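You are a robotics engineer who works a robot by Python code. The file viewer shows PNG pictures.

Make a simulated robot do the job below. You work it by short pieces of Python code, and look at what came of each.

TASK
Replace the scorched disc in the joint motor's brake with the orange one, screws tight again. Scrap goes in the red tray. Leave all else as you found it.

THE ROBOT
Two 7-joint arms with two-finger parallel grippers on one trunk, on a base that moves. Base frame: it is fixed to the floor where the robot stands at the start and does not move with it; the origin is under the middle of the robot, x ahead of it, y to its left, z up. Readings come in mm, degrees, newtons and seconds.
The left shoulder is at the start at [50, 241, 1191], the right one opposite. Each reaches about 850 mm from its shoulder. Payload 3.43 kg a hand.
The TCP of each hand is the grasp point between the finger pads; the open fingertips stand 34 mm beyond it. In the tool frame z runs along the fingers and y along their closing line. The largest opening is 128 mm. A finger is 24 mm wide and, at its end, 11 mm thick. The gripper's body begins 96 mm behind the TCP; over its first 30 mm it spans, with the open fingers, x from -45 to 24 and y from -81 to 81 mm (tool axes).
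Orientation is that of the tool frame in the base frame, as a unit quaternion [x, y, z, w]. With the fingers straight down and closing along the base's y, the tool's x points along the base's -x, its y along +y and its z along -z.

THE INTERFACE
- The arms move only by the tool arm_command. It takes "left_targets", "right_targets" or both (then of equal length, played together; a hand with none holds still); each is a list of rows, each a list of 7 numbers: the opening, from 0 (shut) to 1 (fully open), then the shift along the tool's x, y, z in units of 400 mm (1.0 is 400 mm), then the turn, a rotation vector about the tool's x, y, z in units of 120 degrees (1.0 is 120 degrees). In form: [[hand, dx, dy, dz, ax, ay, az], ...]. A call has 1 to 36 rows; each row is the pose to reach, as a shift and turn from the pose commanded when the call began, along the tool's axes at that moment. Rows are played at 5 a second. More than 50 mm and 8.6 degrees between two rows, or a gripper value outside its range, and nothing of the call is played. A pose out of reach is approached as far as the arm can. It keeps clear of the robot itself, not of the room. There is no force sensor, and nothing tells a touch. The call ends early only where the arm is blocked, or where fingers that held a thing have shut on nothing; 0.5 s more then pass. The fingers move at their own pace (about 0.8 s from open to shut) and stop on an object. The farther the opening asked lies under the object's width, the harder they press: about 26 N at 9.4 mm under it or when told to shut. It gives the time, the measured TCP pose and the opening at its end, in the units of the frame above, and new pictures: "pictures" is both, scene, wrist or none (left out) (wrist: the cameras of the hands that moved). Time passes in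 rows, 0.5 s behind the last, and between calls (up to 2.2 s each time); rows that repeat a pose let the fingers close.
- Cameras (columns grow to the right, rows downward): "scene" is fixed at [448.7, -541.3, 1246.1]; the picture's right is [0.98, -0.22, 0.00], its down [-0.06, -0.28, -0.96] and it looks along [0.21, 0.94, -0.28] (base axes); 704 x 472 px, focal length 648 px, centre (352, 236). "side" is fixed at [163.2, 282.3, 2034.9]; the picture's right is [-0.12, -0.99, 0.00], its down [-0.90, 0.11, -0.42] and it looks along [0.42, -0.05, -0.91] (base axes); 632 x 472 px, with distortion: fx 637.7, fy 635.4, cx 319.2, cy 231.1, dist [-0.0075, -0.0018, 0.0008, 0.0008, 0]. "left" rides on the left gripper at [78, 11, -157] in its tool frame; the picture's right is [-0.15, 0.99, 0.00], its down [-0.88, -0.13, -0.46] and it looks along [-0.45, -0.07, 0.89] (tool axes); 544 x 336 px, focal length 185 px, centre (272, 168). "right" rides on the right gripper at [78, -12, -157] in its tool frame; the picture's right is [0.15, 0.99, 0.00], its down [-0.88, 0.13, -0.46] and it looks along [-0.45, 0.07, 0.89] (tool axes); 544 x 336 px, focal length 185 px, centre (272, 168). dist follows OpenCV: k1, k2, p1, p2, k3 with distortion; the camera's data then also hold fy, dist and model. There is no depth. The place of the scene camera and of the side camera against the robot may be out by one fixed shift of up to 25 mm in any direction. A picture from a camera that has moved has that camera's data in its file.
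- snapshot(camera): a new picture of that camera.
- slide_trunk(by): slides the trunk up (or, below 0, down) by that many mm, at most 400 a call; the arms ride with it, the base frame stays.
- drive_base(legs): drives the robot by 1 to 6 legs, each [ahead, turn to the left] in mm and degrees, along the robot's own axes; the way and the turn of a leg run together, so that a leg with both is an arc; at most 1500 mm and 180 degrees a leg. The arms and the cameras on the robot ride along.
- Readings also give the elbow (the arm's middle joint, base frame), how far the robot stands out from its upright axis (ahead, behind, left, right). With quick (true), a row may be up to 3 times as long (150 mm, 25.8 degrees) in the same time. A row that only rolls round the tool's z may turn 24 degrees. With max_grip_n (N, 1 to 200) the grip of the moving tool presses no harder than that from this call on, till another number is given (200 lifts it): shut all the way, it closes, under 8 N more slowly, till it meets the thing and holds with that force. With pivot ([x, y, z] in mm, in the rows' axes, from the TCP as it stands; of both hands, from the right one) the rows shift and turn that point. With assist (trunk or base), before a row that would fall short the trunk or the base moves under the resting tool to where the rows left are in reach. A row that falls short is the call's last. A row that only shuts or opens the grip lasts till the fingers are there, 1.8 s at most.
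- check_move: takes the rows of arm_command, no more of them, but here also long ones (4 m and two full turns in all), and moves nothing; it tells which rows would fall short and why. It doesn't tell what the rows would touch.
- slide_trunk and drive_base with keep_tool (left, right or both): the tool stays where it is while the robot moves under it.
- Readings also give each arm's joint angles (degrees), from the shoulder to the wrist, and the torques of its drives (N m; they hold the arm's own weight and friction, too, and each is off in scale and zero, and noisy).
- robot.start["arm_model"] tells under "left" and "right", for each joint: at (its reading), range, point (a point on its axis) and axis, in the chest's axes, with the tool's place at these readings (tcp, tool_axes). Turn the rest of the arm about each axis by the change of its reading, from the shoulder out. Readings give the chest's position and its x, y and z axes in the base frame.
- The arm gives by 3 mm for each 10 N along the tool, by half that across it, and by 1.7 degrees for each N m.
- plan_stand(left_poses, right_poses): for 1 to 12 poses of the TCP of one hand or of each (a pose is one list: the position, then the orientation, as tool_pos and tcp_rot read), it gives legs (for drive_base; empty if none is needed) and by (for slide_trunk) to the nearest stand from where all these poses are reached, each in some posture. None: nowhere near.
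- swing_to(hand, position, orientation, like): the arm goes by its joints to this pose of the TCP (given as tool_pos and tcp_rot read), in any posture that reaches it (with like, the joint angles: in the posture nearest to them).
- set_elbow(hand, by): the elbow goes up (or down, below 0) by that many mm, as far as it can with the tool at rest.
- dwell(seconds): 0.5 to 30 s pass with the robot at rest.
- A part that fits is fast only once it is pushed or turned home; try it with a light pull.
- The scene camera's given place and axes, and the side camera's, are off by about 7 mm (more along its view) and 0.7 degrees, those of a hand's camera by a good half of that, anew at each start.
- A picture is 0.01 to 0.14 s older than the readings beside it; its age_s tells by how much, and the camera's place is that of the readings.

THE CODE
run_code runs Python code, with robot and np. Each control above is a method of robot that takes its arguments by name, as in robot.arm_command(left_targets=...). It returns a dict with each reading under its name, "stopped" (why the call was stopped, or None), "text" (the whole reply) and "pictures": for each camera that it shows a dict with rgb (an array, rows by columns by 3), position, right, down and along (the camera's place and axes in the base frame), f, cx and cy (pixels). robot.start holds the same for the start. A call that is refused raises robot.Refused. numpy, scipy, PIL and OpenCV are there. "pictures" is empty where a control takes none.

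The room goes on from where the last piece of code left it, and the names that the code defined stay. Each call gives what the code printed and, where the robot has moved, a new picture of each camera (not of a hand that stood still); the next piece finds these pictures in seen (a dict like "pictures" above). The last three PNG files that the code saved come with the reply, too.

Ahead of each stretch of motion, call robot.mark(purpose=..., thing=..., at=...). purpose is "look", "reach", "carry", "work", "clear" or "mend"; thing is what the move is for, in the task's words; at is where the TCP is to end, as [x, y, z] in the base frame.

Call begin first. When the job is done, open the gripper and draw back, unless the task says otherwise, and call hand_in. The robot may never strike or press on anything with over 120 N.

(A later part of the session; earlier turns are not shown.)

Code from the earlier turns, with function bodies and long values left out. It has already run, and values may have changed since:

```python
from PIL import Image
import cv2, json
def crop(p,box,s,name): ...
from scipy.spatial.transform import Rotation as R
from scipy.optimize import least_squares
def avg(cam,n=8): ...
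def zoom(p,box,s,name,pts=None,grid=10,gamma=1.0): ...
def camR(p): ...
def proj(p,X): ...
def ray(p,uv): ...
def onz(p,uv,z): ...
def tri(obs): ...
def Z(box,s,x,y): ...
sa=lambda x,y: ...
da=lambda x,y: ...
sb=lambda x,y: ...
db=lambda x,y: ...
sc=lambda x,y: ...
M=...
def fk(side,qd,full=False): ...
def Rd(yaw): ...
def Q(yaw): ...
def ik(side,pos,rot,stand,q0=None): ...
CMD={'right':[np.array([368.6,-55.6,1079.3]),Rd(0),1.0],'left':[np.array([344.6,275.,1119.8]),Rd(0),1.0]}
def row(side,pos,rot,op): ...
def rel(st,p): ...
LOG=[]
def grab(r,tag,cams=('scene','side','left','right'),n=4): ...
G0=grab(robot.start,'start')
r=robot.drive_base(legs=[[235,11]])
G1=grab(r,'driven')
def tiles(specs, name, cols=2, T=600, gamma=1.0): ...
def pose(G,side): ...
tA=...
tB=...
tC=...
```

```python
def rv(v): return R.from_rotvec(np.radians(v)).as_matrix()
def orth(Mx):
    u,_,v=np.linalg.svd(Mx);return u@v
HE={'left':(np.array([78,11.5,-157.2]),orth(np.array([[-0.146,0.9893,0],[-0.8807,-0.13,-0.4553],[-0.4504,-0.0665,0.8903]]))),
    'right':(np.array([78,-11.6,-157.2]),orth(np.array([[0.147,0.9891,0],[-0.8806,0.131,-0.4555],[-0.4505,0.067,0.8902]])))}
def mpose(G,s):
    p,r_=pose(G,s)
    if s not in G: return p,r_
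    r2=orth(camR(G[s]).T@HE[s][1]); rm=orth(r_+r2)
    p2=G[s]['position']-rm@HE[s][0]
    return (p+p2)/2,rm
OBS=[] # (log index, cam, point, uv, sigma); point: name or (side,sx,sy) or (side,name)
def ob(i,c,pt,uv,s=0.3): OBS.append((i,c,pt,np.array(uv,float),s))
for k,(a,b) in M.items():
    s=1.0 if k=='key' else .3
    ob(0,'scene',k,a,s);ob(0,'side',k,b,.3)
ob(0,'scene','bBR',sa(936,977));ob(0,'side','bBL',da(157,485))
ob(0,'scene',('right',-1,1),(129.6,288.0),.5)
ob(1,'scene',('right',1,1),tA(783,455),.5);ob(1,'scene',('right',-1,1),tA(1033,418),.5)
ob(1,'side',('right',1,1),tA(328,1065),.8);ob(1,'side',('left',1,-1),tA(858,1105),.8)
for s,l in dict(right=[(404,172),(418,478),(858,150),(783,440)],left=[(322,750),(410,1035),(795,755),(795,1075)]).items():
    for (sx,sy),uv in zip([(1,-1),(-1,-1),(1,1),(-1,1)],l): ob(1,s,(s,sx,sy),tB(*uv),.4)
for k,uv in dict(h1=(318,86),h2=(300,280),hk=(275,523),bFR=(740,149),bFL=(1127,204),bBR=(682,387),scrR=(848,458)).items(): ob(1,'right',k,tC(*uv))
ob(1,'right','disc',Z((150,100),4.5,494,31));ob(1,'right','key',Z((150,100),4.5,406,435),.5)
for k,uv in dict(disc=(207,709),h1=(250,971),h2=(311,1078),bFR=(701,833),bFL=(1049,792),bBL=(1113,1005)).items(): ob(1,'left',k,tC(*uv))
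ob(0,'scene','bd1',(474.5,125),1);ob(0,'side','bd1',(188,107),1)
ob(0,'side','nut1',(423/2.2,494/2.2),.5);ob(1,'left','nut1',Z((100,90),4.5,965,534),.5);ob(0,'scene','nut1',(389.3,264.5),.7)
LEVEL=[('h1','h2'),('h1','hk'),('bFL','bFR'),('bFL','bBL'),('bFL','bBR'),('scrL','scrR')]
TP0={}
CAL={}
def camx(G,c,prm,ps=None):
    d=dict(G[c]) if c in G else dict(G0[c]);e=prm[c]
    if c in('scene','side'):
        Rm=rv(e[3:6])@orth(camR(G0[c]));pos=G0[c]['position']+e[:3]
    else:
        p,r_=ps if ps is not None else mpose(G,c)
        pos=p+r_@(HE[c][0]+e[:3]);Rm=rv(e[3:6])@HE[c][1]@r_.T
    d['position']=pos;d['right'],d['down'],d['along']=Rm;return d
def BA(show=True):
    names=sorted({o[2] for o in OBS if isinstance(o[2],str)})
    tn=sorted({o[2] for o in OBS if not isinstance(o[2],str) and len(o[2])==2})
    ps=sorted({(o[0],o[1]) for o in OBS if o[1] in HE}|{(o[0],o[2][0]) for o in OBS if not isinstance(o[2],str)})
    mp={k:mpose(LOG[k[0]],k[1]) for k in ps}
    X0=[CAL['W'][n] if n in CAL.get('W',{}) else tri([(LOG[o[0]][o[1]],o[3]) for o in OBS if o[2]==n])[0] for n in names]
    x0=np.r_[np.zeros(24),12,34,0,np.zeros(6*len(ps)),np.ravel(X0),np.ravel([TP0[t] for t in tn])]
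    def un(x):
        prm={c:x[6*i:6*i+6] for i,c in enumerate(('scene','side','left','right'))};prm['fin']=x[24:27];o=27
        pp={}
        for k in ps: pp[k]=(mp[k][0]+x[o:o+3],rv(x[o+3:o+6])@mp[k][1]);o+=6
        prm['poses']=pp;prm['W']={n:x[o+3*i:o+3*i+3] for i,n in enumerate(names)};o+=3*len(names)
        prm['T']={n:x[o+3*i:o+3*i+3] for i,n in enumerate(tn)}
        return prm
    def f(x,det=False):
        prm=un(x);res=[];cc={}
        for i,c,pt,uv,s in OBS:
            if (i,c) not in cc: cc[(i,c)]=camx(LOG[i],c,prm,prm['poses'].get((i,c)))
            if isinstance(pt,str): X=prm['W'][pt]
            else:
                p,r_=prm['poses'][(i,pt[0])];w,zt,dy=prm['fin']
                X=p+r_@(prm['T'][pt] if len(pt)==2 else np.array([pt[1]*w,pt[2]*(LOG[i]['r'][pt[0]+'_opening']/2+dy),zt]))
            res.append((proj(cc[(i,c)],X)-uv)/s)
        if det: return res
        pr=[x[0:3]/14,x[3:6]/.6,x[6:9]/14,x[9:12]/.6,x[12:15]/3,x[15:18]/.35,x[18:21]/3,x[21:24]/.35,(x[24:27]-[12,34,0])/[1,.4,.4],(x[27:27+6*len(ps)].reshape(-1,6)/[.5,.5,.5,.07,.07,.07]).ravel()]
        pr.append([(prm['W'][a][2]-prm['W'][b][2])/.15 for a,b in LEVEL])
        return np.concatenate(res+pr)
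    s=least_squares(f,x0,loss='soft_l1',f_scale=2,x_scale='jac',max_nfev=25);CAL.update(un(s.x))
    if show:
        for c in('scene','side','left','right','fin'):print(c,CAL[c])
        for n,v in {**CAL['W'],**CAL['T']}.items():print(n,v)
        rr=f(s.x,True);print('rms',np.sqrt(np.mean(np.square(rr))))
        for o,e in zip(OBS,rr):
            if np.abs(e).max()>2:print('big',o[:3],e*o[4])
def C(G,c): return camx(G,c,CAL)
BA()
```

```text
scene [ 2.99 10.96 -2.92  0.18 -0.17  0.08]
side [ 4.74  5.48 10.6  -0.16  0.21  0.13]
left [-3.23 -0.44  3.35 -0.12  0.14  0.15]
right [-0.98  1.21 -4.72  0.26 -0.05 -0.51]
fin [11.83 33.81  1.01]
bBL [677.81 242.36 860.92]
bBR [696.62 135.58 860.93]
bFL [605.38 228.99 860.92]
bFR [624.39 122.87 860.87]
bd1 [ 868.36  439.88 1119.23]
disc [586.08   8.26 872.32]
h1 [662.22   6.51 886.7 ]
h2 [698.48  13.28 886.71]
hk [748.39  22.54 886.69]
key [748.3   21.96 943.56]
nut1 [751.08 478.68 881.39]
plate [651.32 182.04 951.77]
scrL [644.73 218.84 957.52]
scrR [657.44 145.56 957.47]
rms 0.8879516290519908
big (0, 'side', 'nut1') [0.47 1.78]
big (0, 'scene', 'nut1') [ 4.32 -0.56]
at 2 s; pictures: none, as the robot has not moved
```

```python
OBS[:]=[o for o in OBS if not(o[2]=='nut1' and o[1]=='scene')]
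BA(False);print(CAL['W']['key'])
def yawof(r_): return np.degrees(np.arctan2(-r_[0,1],r_[1,1]))
for s in('left','right'):
    p,r_=CAL['poses'][(1,s)];print(s,p,yawof(r_),r_[:,2]*57.3)
    CMD[s]=[p.copy(),Rd(10.65),1.0]
YAW={'left':10.65,'right':10.65}
def path(side,wps,ease=True):
    # wps: (pos,yaw,opening mm or None,max step mm[,max deg])
    p0=CMD[side][0];y0=YAW[side];o0=CMD[side][2];rows=[]
    for w in wps:
        p=np.array(w[0],float);y=y0 if w[1] is None else w[1];o=o0 if w[2] is None else w[2]/128;st=w[3];dg=w[4] if len(w)>4 else 8.4
        n=max(1,int(np.ceil(np.linalg.norm(p-p0)/st-1e-6)),int(np.ceil(abs(y-y0)/dg-1e-6)))
        for i in range(1,n+1):
            t=i/n;rows.append((p0+(p-p0)*t,y0+(y-y0)*t,o))
        p0,y0,o0=p,y,o
    return rows
def play(side,rows,quiet=False,**kw):
    for k in range(0,len(rows),36):
        ch=rows[k:k+36];p0,r0,_=CMD[side];rr=[]
        for p,y,o in ch:
            rr.append([float(o)]+[float(v) for v in r0.T@(p-p0)/400]+[0.,0.,float(-(y-YAW[side])/120)])
        r=robot.arm_command(**{side+'_targets':rr},**kw)
        CMD[side]=[np.array(ch[-1][0]),Rd(ch[-1][1]),ch[-1][2]];YAW[side]=ch[-1][1]
        if r['stopped']: print('STOPPED',r['text']);break
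    if not quiet: rep(r,side)
    return r
def rep(r,side):
    r_=R.from_quat(r[side+'_tcp_rot']).as_matrix()
    print(side,'cmd',CMD[side][0],round(YAW[side],1),'err',np.array(r[side+'_tool_pos'])-CMD[side][0],'dyaw %.2f'%((yawof(r_)-YAW[side]+180)%360-180),'tilt',r_[:2,2]*57.3,'open',r[side+'_opening'],'\n  q',r[side+'_joint angles'],'tq',r[side+'_joint torques'],'chest z',r['chest position'][2])
def go(side,*wps,**kw): return play(side,path(side,wps),**kw)
k=CAL['W']['key']
robot.mark(purpose='reach',thing='hex key',at=[float(k[0]),float(k[1]),995.])
r=go('right',([k[0],k[1],995],-79.5,40,40))
G2=grab(r,'above key')
zoom(G2['right'],(192,70,352,190),8,'a.png');zoom(G2['scene'],(460,260,580,410),8,'b.png')
```

```text
[748.37  22.17 943.03]
left [ 510.39  355.   1119.33] 10.65260244481408 [ -0.01  -0.   -57.3 ]
right [ 595.9    34.39 1080.02] 10.730933059414806 [  0.01   0.07 -57.3 ]
right cmd [748.37  22.17 995.  ] -79.5 err [-1.37 -0.97  0.  ] dyaw 0.21 tilt [-0.26  0.22] open 40.1 
  q [93.5, 22.7, -87.7, 81.2, -87.2, 94.0, -31.2] tq [14.46, -0.74, 6.56, -0.94, 0.14, 0.02, 0.07] chest z 1189.6
at 5 s; pictures: scene, right, side, a.png, b.png
```

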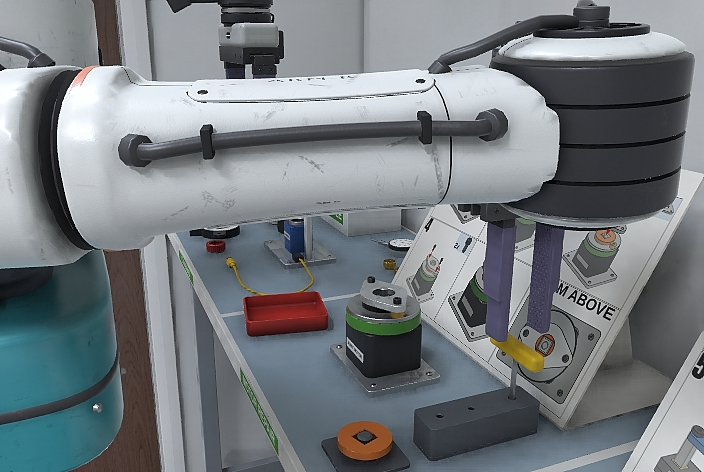

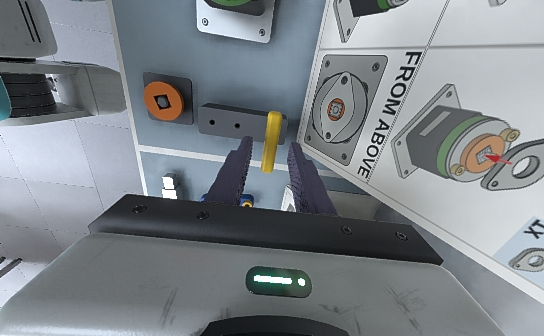

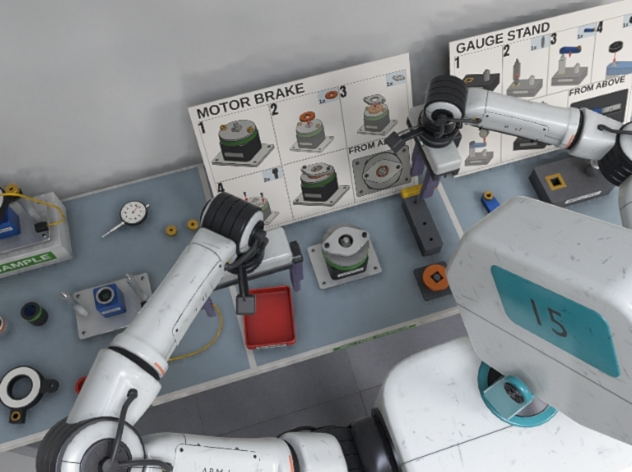

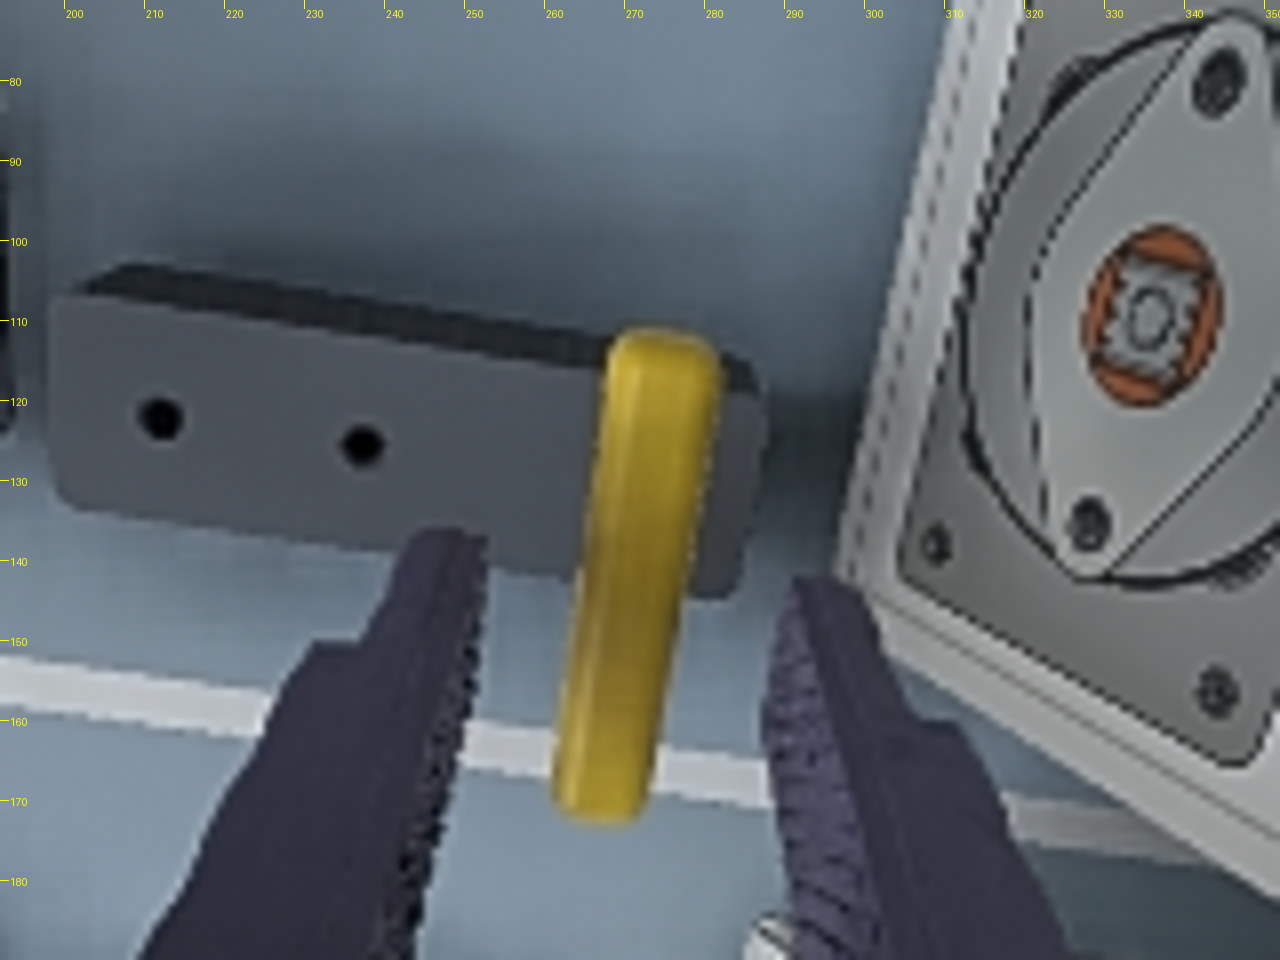

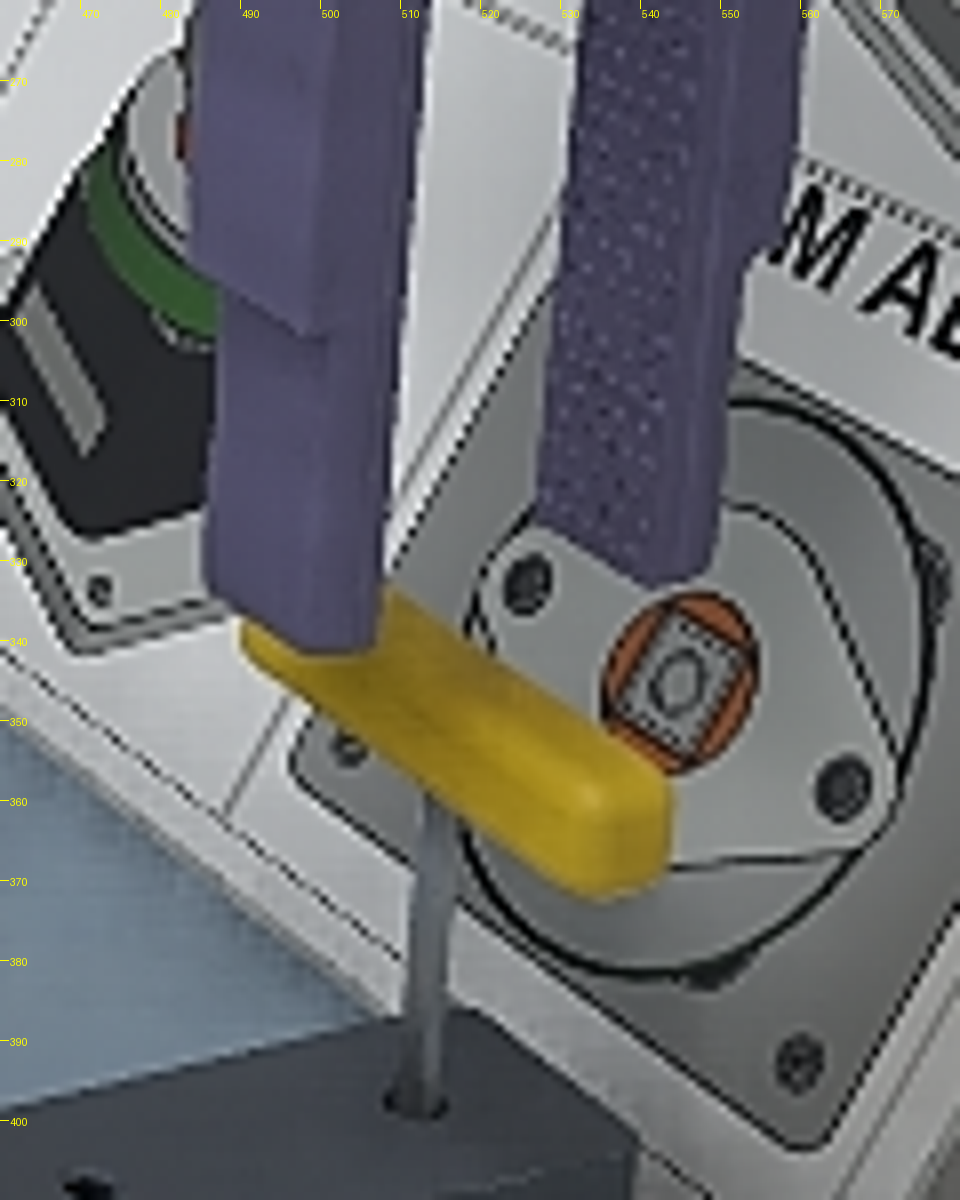

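```python
za=lambda x,y:Z((192,70),8,x,y); zb_=lambda x,y:Z((460,260),8,x,y)
ob(2,'scene',('right',1,1),zb_(535,523),.5);ob(2,'scene',('right',-1,1),zb_(650,590),.5);ob(2,'scene',('right',-1,-1),zb_(376,650),.5)
ob(2,'right',('right',1,-1),za(488,538),.4);ob(2,'right',('right',1,1),za(793,577),.4);ob(2,'right',('right',-1,1),za(760,715),.8)
ob(2,'right','h1',za(161,419));ob(2,'right','h2',za(362,445))
c=C(G2,'right');W=CAL['W']
tA=tiles([(c,proj(c,W[n]),h,[proj(c,W[n])]) for n,h in (('bFR',10),('bBR',10),('disc',25),('key',37))],'a.png')
```

```text
at 5 s; pictures: a.png
```

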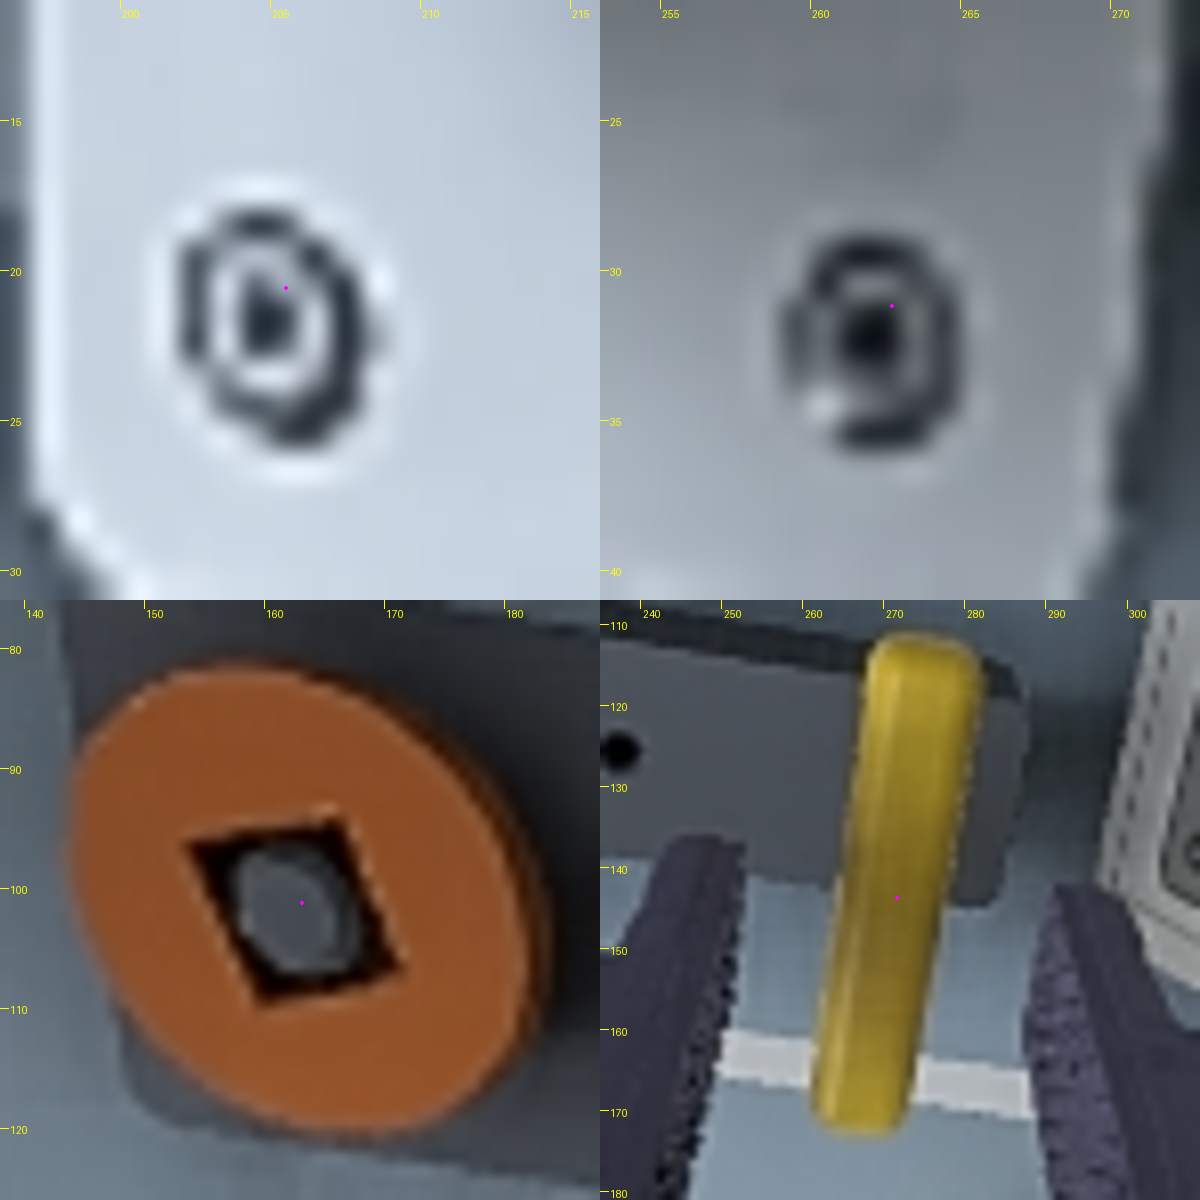

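```python
ob(2,'right','bFR',tA(270,324));ob(2,'right','bBR',tA(871,340));ob(2,'right','disc',tA(298,914))
OBS[:]=[o for o in OBS if o[2]!='key']
BA()
def contour(score,box,thr,seed=None,up=8):
    a=score[box[1]:box[3],box[0]:box[2]].astype(np.float32)
    a=cv2.resize(a,None,fx=up,fy=up,interpolation=cv2.INTER_CUBIC)
    cs,_=cv2.findContours((a>thr).astype(np.uint8),cv2.RETR_EXTERNAL,cv2.CHAIN_APPROX_NONE)
    if seed is None: c=max(cs,key=cv2.contourArea)
    else: c=max(cs,key=lambda c:cv2.pointPolygonTest(c,(float((seed[0]-box[0])*up),float((seed[1]-box[1])*up)),True))
    return (c[:,0,:]+.5)/up+box[:2]
TH=np.radians(np.arange(0,360,4));DIRS=np.c_[np.cos(TH),np.sin(TH)]
def sup(pts): return (pts@DIRS.T).max(0)
ii=np.arange(200)+.5;SPH=np.c_[np.cos(np.pi*(1+5**.5)*ii)*np.sqrt(1-(1-ii/100)**2),np.sin(np.pi*(1+5**.5)*ii)*np.sqrt(1-(1-ii/100)**2),1-ii/100]
def handle(x):
    a,b,c,rr=x[6:10];K=np.array([[i*(a-rr),j*(b-rr),k*(c-rr)] for i in(-1,1) for j in(-1,1) for k in(-1,1)])
    return (K[:,None]+SPH*rr).reshape(-1,3)@R.from_euler('xyz',x[3:6],degrees=True).as_matrix().T+x[:3]
def yel(p): a=p['rgb'].astype(float);return (a[...,0]+a[...,1])/2-a[...,2]
views=[]
for G,cn in((G0,'scene'),(G0,'side'),(G1,'right'),(G2,'right')):
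    c=C(G,cn);u=proj(c,k);box=tuple(int(v) for v in(u[0]-40,u[1]-40,u[0]+40,u[1]+40));sc_=yel(c)
    sub=sc_[box[1]:box[3],box[0]:box[2]];thr=(np.median(sub[sub>70])-8)/2
    views.append((c,sup(contour(sc_,box,thr,u))))
def f(x): return np.concatenate([sup(proj(c,handle(x)))-h for c,h in views]+[[x[3]*1]])
s=least_squares(f,np.r_[k,0,0,100.5,35,7,7,3],loss='soft_l1',f_scale=.3);print(s.x,np.std(s.fun));KEY=s.x
p,r_=CAL['poses'][(2,'right')];print(p,yawof(r_),r_[:2,2]*57.3,'key in tool',r_.T@(KEY[:3]-p),r_.T@(CAL['W']['hk']-p))
```

```text
scene [ 1.22 13.19  0.55  0.57 -0.34  0.12]
side [ 1.33  5.28  9.52 -0.32  0.25 -0.06]
left [-3.36 -0.51  3.96 -0.12  0.12  0.1 ]
right [-1.02  1.29 -4.07  0.29 -0.03 -0.58]
fin [11.76 34.01  0.94]
bBL [678.73 242.38 859.04]
bBR [697.1  135.76 859.05]
bFL [605.82 229.12 859.04]
bFR [624.63 122.99 859.03]
bd1 [ 869.91  440.08 1116.38]
disc [585.85   8.38 871.49]
h1 [662.19   6.54 885.79]
h2 [698.38  13.3  885.8 ]
hk [748.42  22.31 885.78]
nut1 [766.51 482.89 861.57]
plate [651.55 182.08 950.17]
scrL [645.03 218.83 955.91]
scrR [657.65 145.75 955.89]
rms 0.47580446021881545
big (2, 'right', ('right', -1, 1)) [0.22 1.76]
[747.65  21.73 942.95  -0.13  -0.51 100.64  37.56   7.98   8.51   5.77] 0.31273758849247857
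[747.65  21.55 994.95] -79.35246655722331 [-0.2   0.17] key in tool [-0.02  0.18 51.99] [  0.2    1.2  109.16]
at 5 s; pictures: none, as the robot has not moved
```

```python
KP=CMD['right'][0].copy();KP[2]=955
robot.mark(purpose='reach',thing='hex key',at=KP.tolist())
r=go('right',(KP+[0,0,8],None,None,16),(KP,None,None,8),(KP,None,0,10))
G3=grab(r,'key gripped')
```

```text
right cmd [748.37  22.17 955.  ] -79.5 err [ 0.33  1.03 -0.1 ] dyaw 0.37 tilt [-0.18  0.15] open 15.2 
  q [89.8, 22.9, -89.5, 81.7, -90.0, 90.3, -31.2] tq [14.49, -1.08, 6.32, -0.36, 0.06, -0.06, 0.11] chest z 1189.6
at 7 s; pictures: scene, right, side
```

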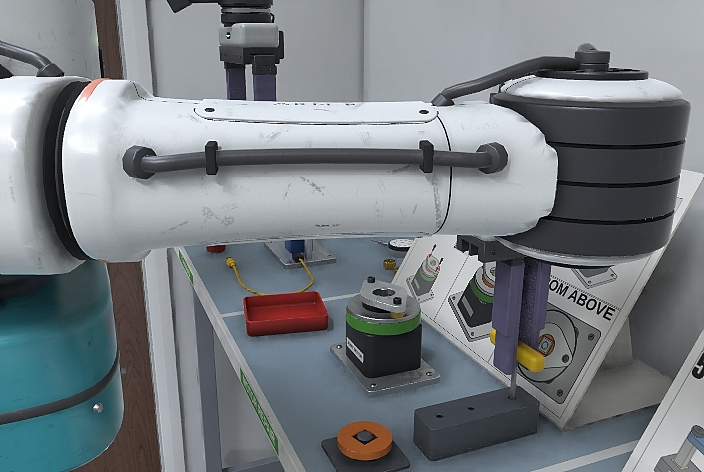

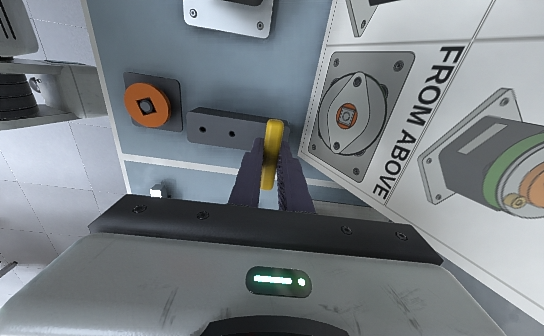

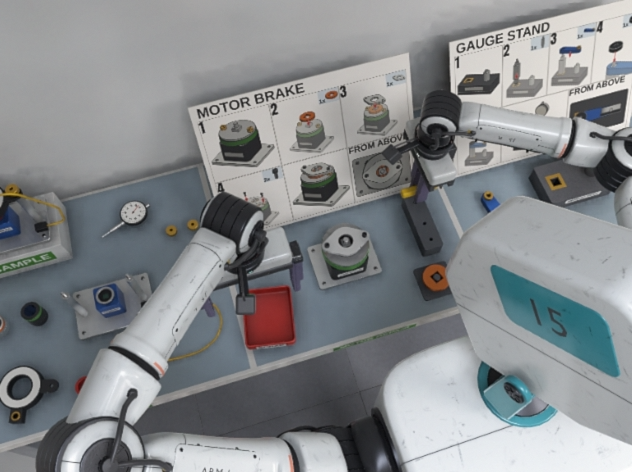

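```python
robot.mark(purpose='carry',thing='hex key',at=(KP+[0,0,50]).tolist())
r=go('right',(KP+[0,0,10],None,None,6),(KP+[0,0,50],None,None,14))
G4=grab(r,'key lifted')
tA=tiles([(G4['scene'],(515,345),50),(G4['side'],(418,192),25),(G3['scene'],(515,370),37),(G4['right'],(271,150),50)],'a.png')
```

```text
right cmd [ 748.37   22.17 1005.  ] -79.5 err [ 3.33 -2.57  0.6 ] dyaw 0.37 tilt [-0.18  0.15] open 15.1 
  q [95.5, 22.6, -88.5, 80.3, -85.4, 94.3, -32.1] tq [14.04, -0.88, 6.08, -1.0, 0.03, -0.11, 0.15] chest z 1188.6
at 8 s; pictures: scene, right, side, a.png
```

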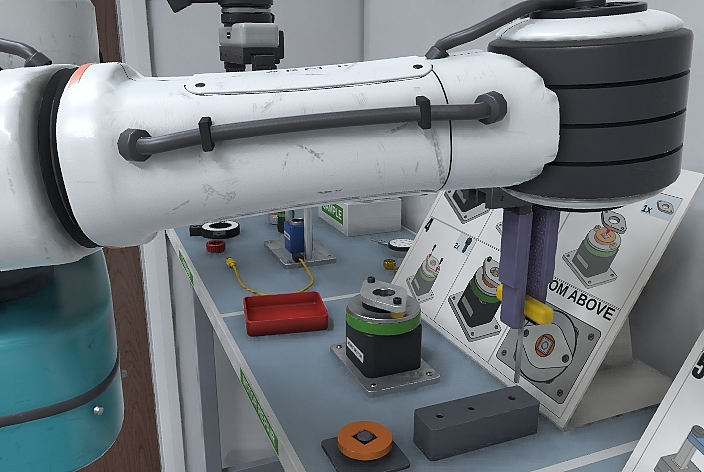

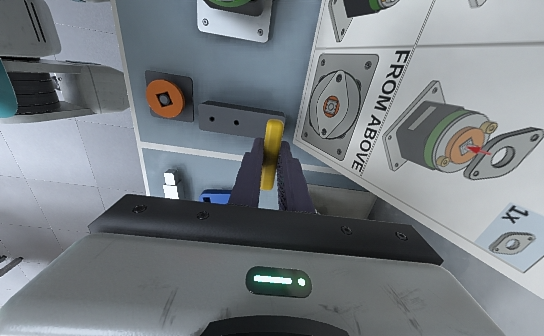

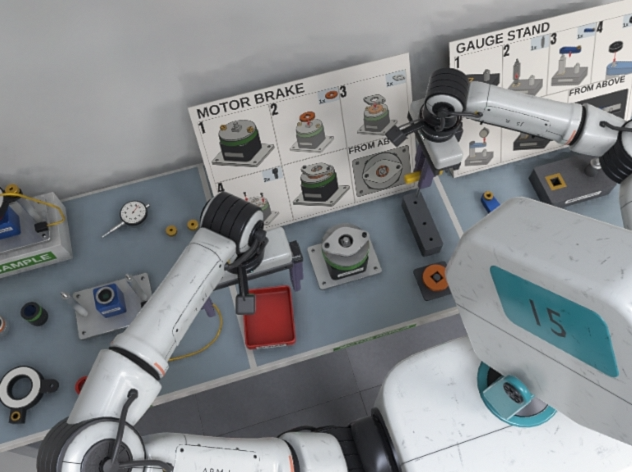

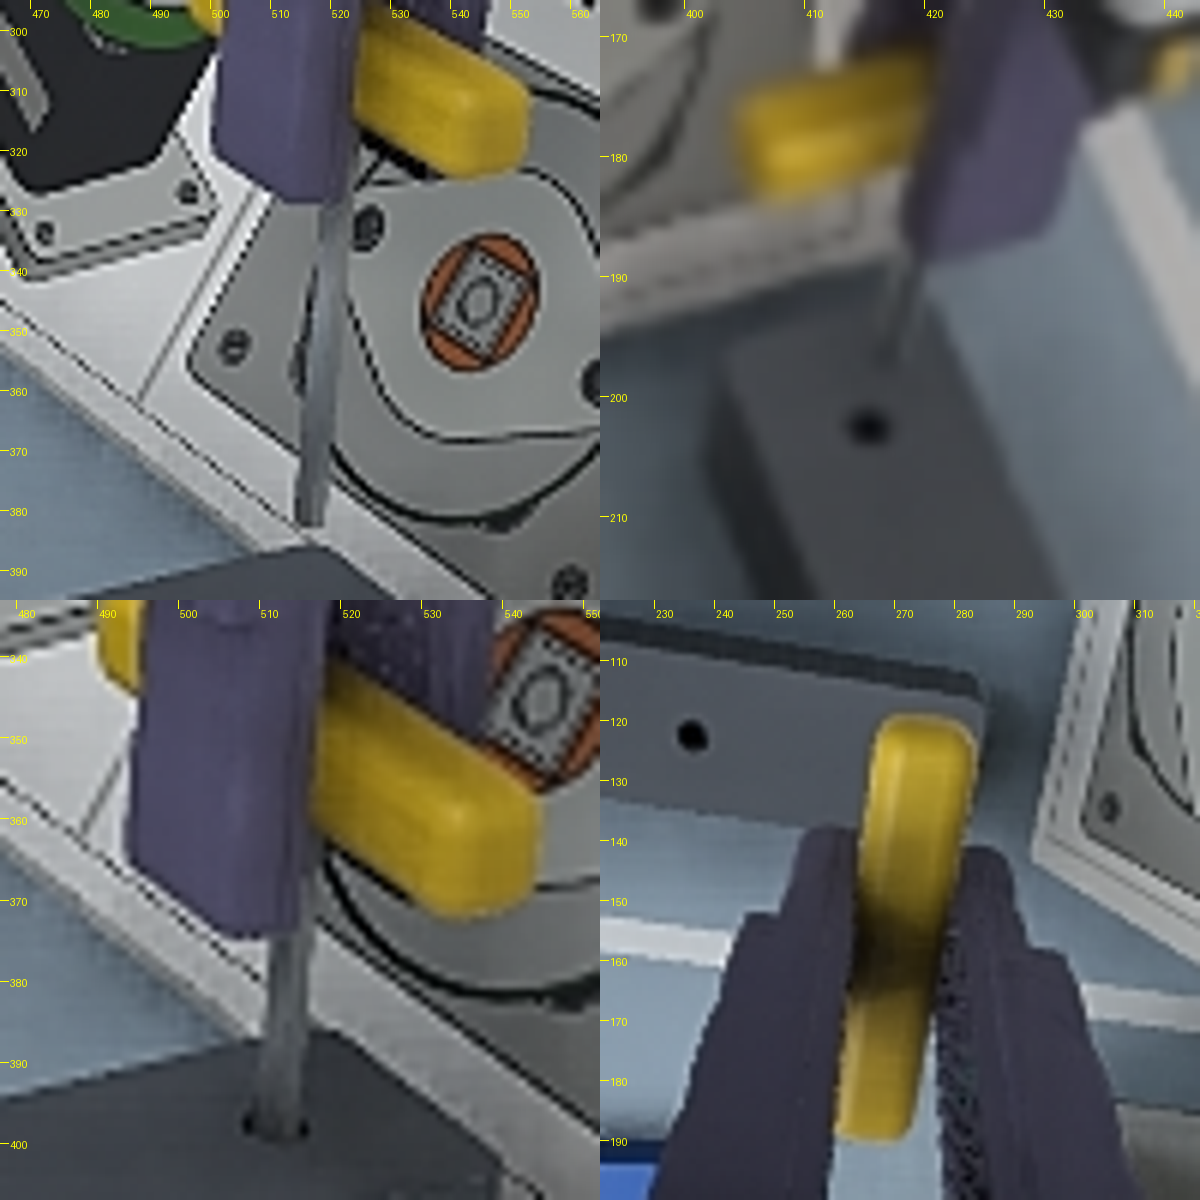

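```python
def blob(c,uv,h=5):
    g=c['rgb'].astype(float).mean(2);u=np.array(uv,float)
    for it in range(3):
        x0=int(u[0]-h);y0=int(u[1]-h);a=g[y0:y0+2*h+1,x0:x0+2*h+1];bg=np.median(np.r_[a[0],a[-1],a[:,0],a[:,-1]])
        w=np.clip((bg-a)/(bg-a.min())-.2,0,.5);yy,xx=np.mgrid[:2*h+1,:2*h+1]
        u=np.array([(w*xx).sum()/w.sum()+x0+.5,(w*yy).sum()/w.sum()+y0+.5])
    return u
def fkw(r,s):
    Rc=np.array(r['chest axes']).T;p,r_=fk(s,r[s+'_joint angles']);return p,r_
for i,G in enumerate(LOG[1:],1):
    r=G['r'];print(G['tag'],r['robot x, y, heading'],r['chest position'],r['chest axes'][0],r['left_tool_pos'],mpose(G,'left')[0],'R',r['right_tool_pos'],mpose(G,'right')[0],rv([0,0,10.7])@fkw(r,'right')[0]+[223.7,20.9,1191.3])
for i in(3,4):
    c=C(LOG[i],'right')
    for n in('h1','h2'):
        u=proj(c,CAL['W'][n]);b=blob(c,u);print(i,n,b-u);ob(i,'right',n,b)
print(tri([(C(G4,'scene'),tA(310,524)),(C(G4,'side'),tA(885,362))]))
```

```text
driven [221.8, 22.4, 10.7] [223.9, 20.9, 1191.5] [0.9826, 0.1859, -0.0004] [510.1, 354.9, 1118.8] [ 510.23  355.1  1119.24] R [595.8, 34.2, 1080.4] [ 596.04   34.36 1080.27] [ 596.18   34.14 1079.98]
above key [222.3, 22.4, 10.7] [224.0, 20.9, 1189.6] [0.9825, 0.1861, 0.0] [510.3, 355.0, 1119.0] [ 510.4   355.16 1119.45] R [747.0, 21.2, 995.0] [747.58  21.38 994.95] [748.02  21.76 996.35]
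key gripped [222.3, 22.4, 10.7] [224.0, 20.8, 1189.6] [0.9825, 0.1861, 0.0] [510.3, 354.9, 1119.0] [ 510.39  355.11 1119.45] R [748.7, 23.2, 954.9] [748.34  22.71 955.32] [747.77  21.97 956.37]
key lifted [222.3, 22.4, 10.7] [223.1, 20.4, 1188.6] [0.9825, 0.1861, -0.0001] [510.5, 354.9, 1119.2] [ 510.55  355.1  1119.6 ] R [751.7, 19.6, 1005.6] [ 751.1    19.28 1005.68] [ 750.55   20.52 1008.55]
3 h1 [ 0.37 -0.54]
3 h2 [ 0.39 -0.08]
4 h1 [-0.01  0.78]
4 h2 [-0.2   0.93]
(array([751.07,  21.31, 904.01]), [array([-0.5,  0.2]), array([ 0. , -0.3])])
at 8 s; pictures: none, as the robot has not moved
```

```python
r=robot.snapshot(camera='right');print(r['text']);print(r['pictures']['right']['position'],G4['right']['position'],seen.keys())
s=avg('scene',4)
tA=tiles([(G4['scene'],(515,375),20),(s,(515,375),20)],'a.png')
print(blob(r['pictures']['right'],(236,122)),blob(G4['right'],(236,122)))
```

```text
taken
[ 725.1   92.9 1163.3] [ 725.1   92.9 1163.3] dict_keys(['scene', 'right', 'left', 'side'])
[236.45 122.74] [236.45 122.73]
at 8 s; pictures: a.png
```

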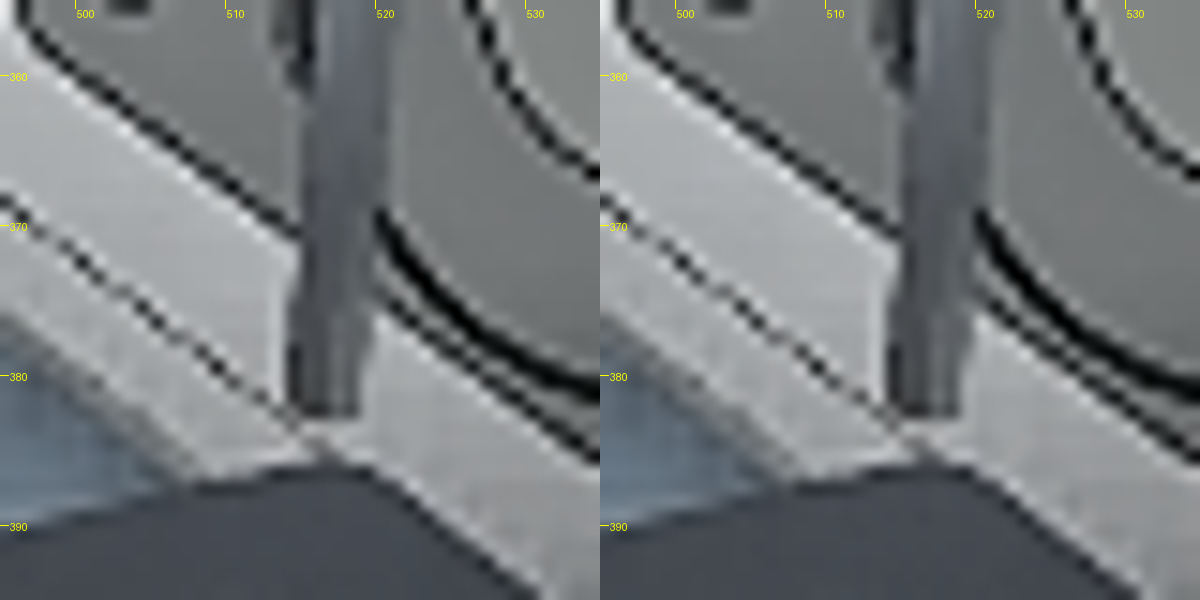

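```python
ST=(223.8,20.8,10.7,1190)
LW=[490,410,1040]
for seed in([85,50,80,110,-90,95,-100],[85,50,-80,110,-90,95,-100],[85,50,80,110,90,95,-100],[85,50,-80,110,90,-95,100]):
    print(ik('left',LW,Rd(10.65),ST,seed))
ql=ik('left',LW,Rd(10.65),ST,[85,50,-80,110,-90,95,-100])[0]
q0=np.array(G4['r']['left_joint angles'])
for t in np.linspace(0,1,9):
    p,r_=fk('left',q0+(ql-q0)*t);print(rv([0,0,10.7])@p+[223.8,20.8,1190],r_[:,2])
for p in([645,219,985],[698,13,925],[586,8,900],[540,335,930]): print(ik('left',p,Rd(100),ST,ql))
```

```text
(array([ -22.41,  108.9 ,   32.79,  126.48,  -70.59,   86.85, -135.25]), np.float64(0.0004284492945774098), array([ 231.11,  562.49, 1285.86]))
(array([  90.93,   78.32,  -72.63,  126.49,  -78.73,  104.49, -130.41]), np.float64(0.00013678468432955825), array([ 252.52,  576.63, 1197.17]))
(array([ 90.48, -20.  ,  73.72, 117.34,  81.15, 112.  ,  81.3 ]), np.float64(88.31567825382507), array([ 537.17,  235.84, 1198.14]))
(array([  90.51,   78.3 ,  -72.19,  126.48,  101.21, -104.56,   49.59]), np.float64(0.00018516732717799962), array([ 252.67,  576.63, 1196.72]))
[ 510.72  354.74 1121.13] [ 0.  0. -1.]
[ 490.85  407.4  1125.59] [ 0.04 -0.   -1.  ]
[ 469.78  441.77 1117.69] [ 0.06 -0.04 -1.  ]
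[ 454.9   458.37 1100.42] [ 0.06 -0.09 -0.99]
[ 449.64  459.83 1079.33] [ 0.05 -0.14 -0.99]
[ 453.52  450.4  1059.93] [ 0.03 -0.17 -0.99]
[ 463.65  435.29 1045.96] [ 0.01 -0.16 -0.99]
[ 476.66  420.1  1039.14] [-0.01 -0.11 -0.99]
[ 490.  410. 1040.] [-0.  0. -1.]
(array([ 87.49,  31.56, -81.21, 100.56, -90.74,  97.74, -21.91]), np.float64(0.0003019914710348528), array([ 470.84,  460.76, 1180.88]))
(array([ 82.43,  -7.04, -84.76,  65.46, -99.4 ,  92.45, -18.74]), np.float64(0.0003698526558078683), array([ 536.44,  266.38, 1151.45]))
(array([  72.26,   -0.54,  -82.62,   94.11, -107.35,   98.44,    1.51]), np.float64(0.000388436743395864), array([ 523.09,  299.51, 1097.89]))
(array([ 76.95,  61.85, -79.92, 124.41, -95.87,  92.24, -28.79]), np.float64(0.0003235951177350166), array([ 336.59,  556.18, 1156.31]))
at 8 s; pictures: none, as the robot has not moved
```

```python
robot.mark(purpose='clear',thing='room over the joint motor for the hex key',at=LW)
r=robot.swing_to(hand='left',position=LW,orientation=[float(v) for v in Q(10.65)],like=[float(v) for v in ql])
CMD['left']=[np.array(LW,float),Rd(10.65),1.0];print(r['stopped']);rep(r,'left');rep(r,'right')
W=CAL['W'];t=np.r_[W['scrL'][:2],1064]
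robot.mark(purpose='carry',thing='hex key to the left screw',at=t.tolist())
r=go('right',([715,85,1066],-138,None,30),(t+[0,0,8],-246.8,None,30),(t,-255,None,5))
G5=grab(r,'over L')
def look(G,X,name='a.png',hs=(15,10,12),cams=('scene','side','left'),pts=(),gamma=.8,T=480):
    sp=[]
    for cn,h in zip(cams,hs):
        c=C(G,cn);sp.append((c,proj(c,X),h,[proj(c,p) for p in pts]))
    return tiles(sp,name,cols=len(sp),T=T,gamma=gamma)
tA=look(G5,W['scrL']+[0,0,5],pts=[W['scrL']])
```

```text
None
left cmd [ 490.  410. 1040.] 10.7 err [-0.3  0.   0.4] dyaw -0.10 tilt [-0.1  -0.12] open 127.9 
  q [85.1, 77.9, -66.9, 126.5, -79.5, 105.3, -130.3] tq [8.05, 0.11, 5.74, -0.55, -0.09, 0.08, 0.02] chest z 1192.8
right cmd [ 748.37   22.17 1005.  ] -79.5 err [ 3.23 -2.37  0.3 ] dyaw 0.37 tilt [-0.18  0.15] open 15.1 
  q [94.9, 22.6, -88.4, 80.3, -85.9, 94.1, -32.1] tq [14.21, -0.01, 6.32, -0.57, 0.0, -0.07, 0.11] chest z 1192.8
right cmd [ 645.03  218.83 1064.  ] -255.0 err [-0.73 -0.43 -0.2 ] dyaw 0.37 tilt [0.16 0.02] open 15.1 
  q [106.6, -11.1, -92.2, 60.6, -73.4, 93.2, 157.2] tq [12.99, 2.94, 5.0, -2.06, 0.05, -0.05, 0.13] chest z 1192.8
at 17 s; pictures: scene, right, left, side, a.png
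```

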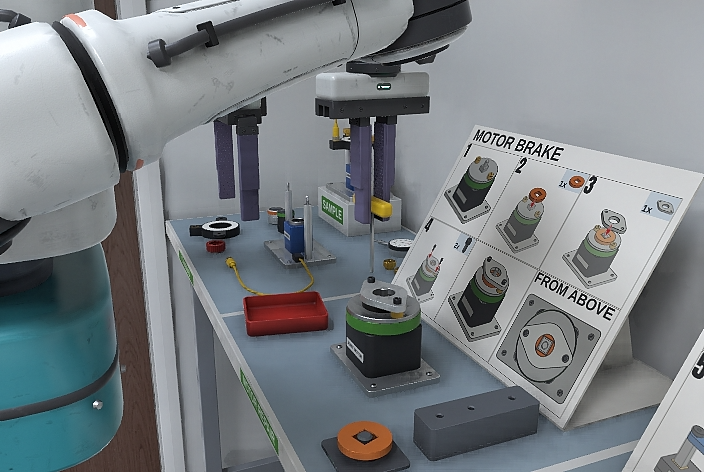

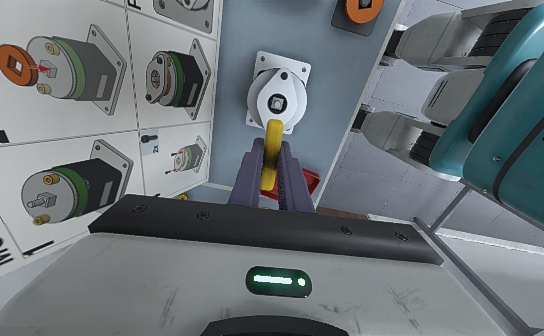

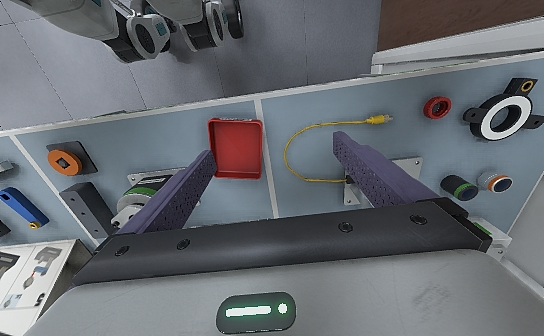

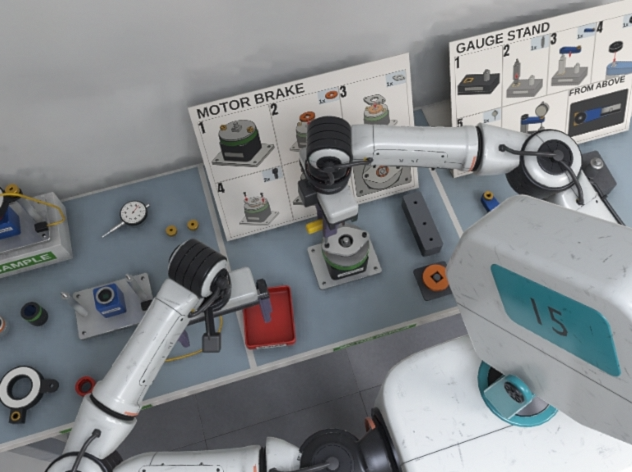

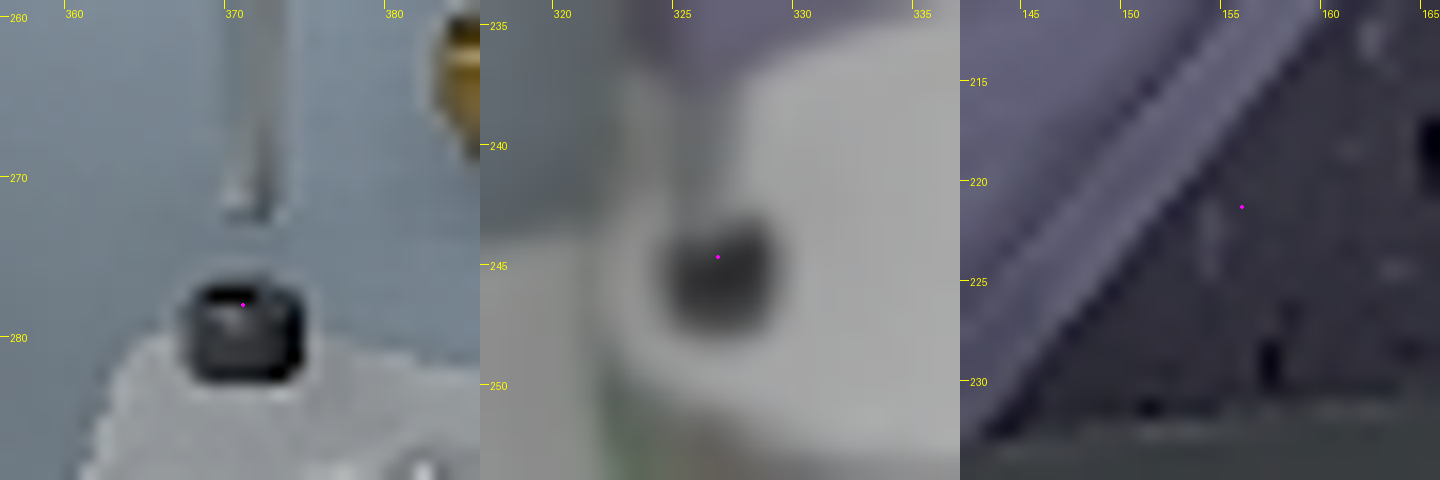

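```python
robot.mark(purpose='look',thing='key tip over the left screw',at=LW)
r=go('left',(LW,None,28,10));rep(r,'right')
G6=grab(r,'over L 2',n=8)
tA=look(G6,W['scrL']+[0,0,12],pts=[W['scrL']+[0,0,z] for z in(0,6,15,25)],hs=(20,15,20))
c=C(G6,'right');cl=C(G6,'left')
tB=tiles([(c,(278,82),37,[proj(c,W[n]) for n in W]),(cl,(130,205),37,[proj(cl,W[n]) for n in W]),(c,(277,103),12),(cl,(75,185),37,[proj(cl,W[n]) for n in W])],'b.png',gamma=.8)
```

```text
left cmd [ 490.  410. 1040.] 10.7 err [-0.4 -0.1  0.5] dyaw -0.10 tilt [ 0.01 -0.11] open 28.2 
  q [85.1, 77.9, -66.8, 126.5, -79.6, 105.3, -130.2] tq [7.74, 0.57, 5.41, -0.83, -0.01, 0.02, -0.01] chest z 1192.8
right cmd [ 645.03  218.83 1064.  ] -255.0 err [-0.43 -0.53  0.5 ] dyaw 0.37 tilt [0.16 0.02] open 15.1 
  q [106.6, -10.9, -92.2, 60.8, -73.4, 93.2, 157.4] tq [13.25, 2.11, 5.15, -2.33, 0.02, 0.0, 0.1] chest z 1192.8
at 19 s; pictures: scene, left, side, a.png, b.png
```

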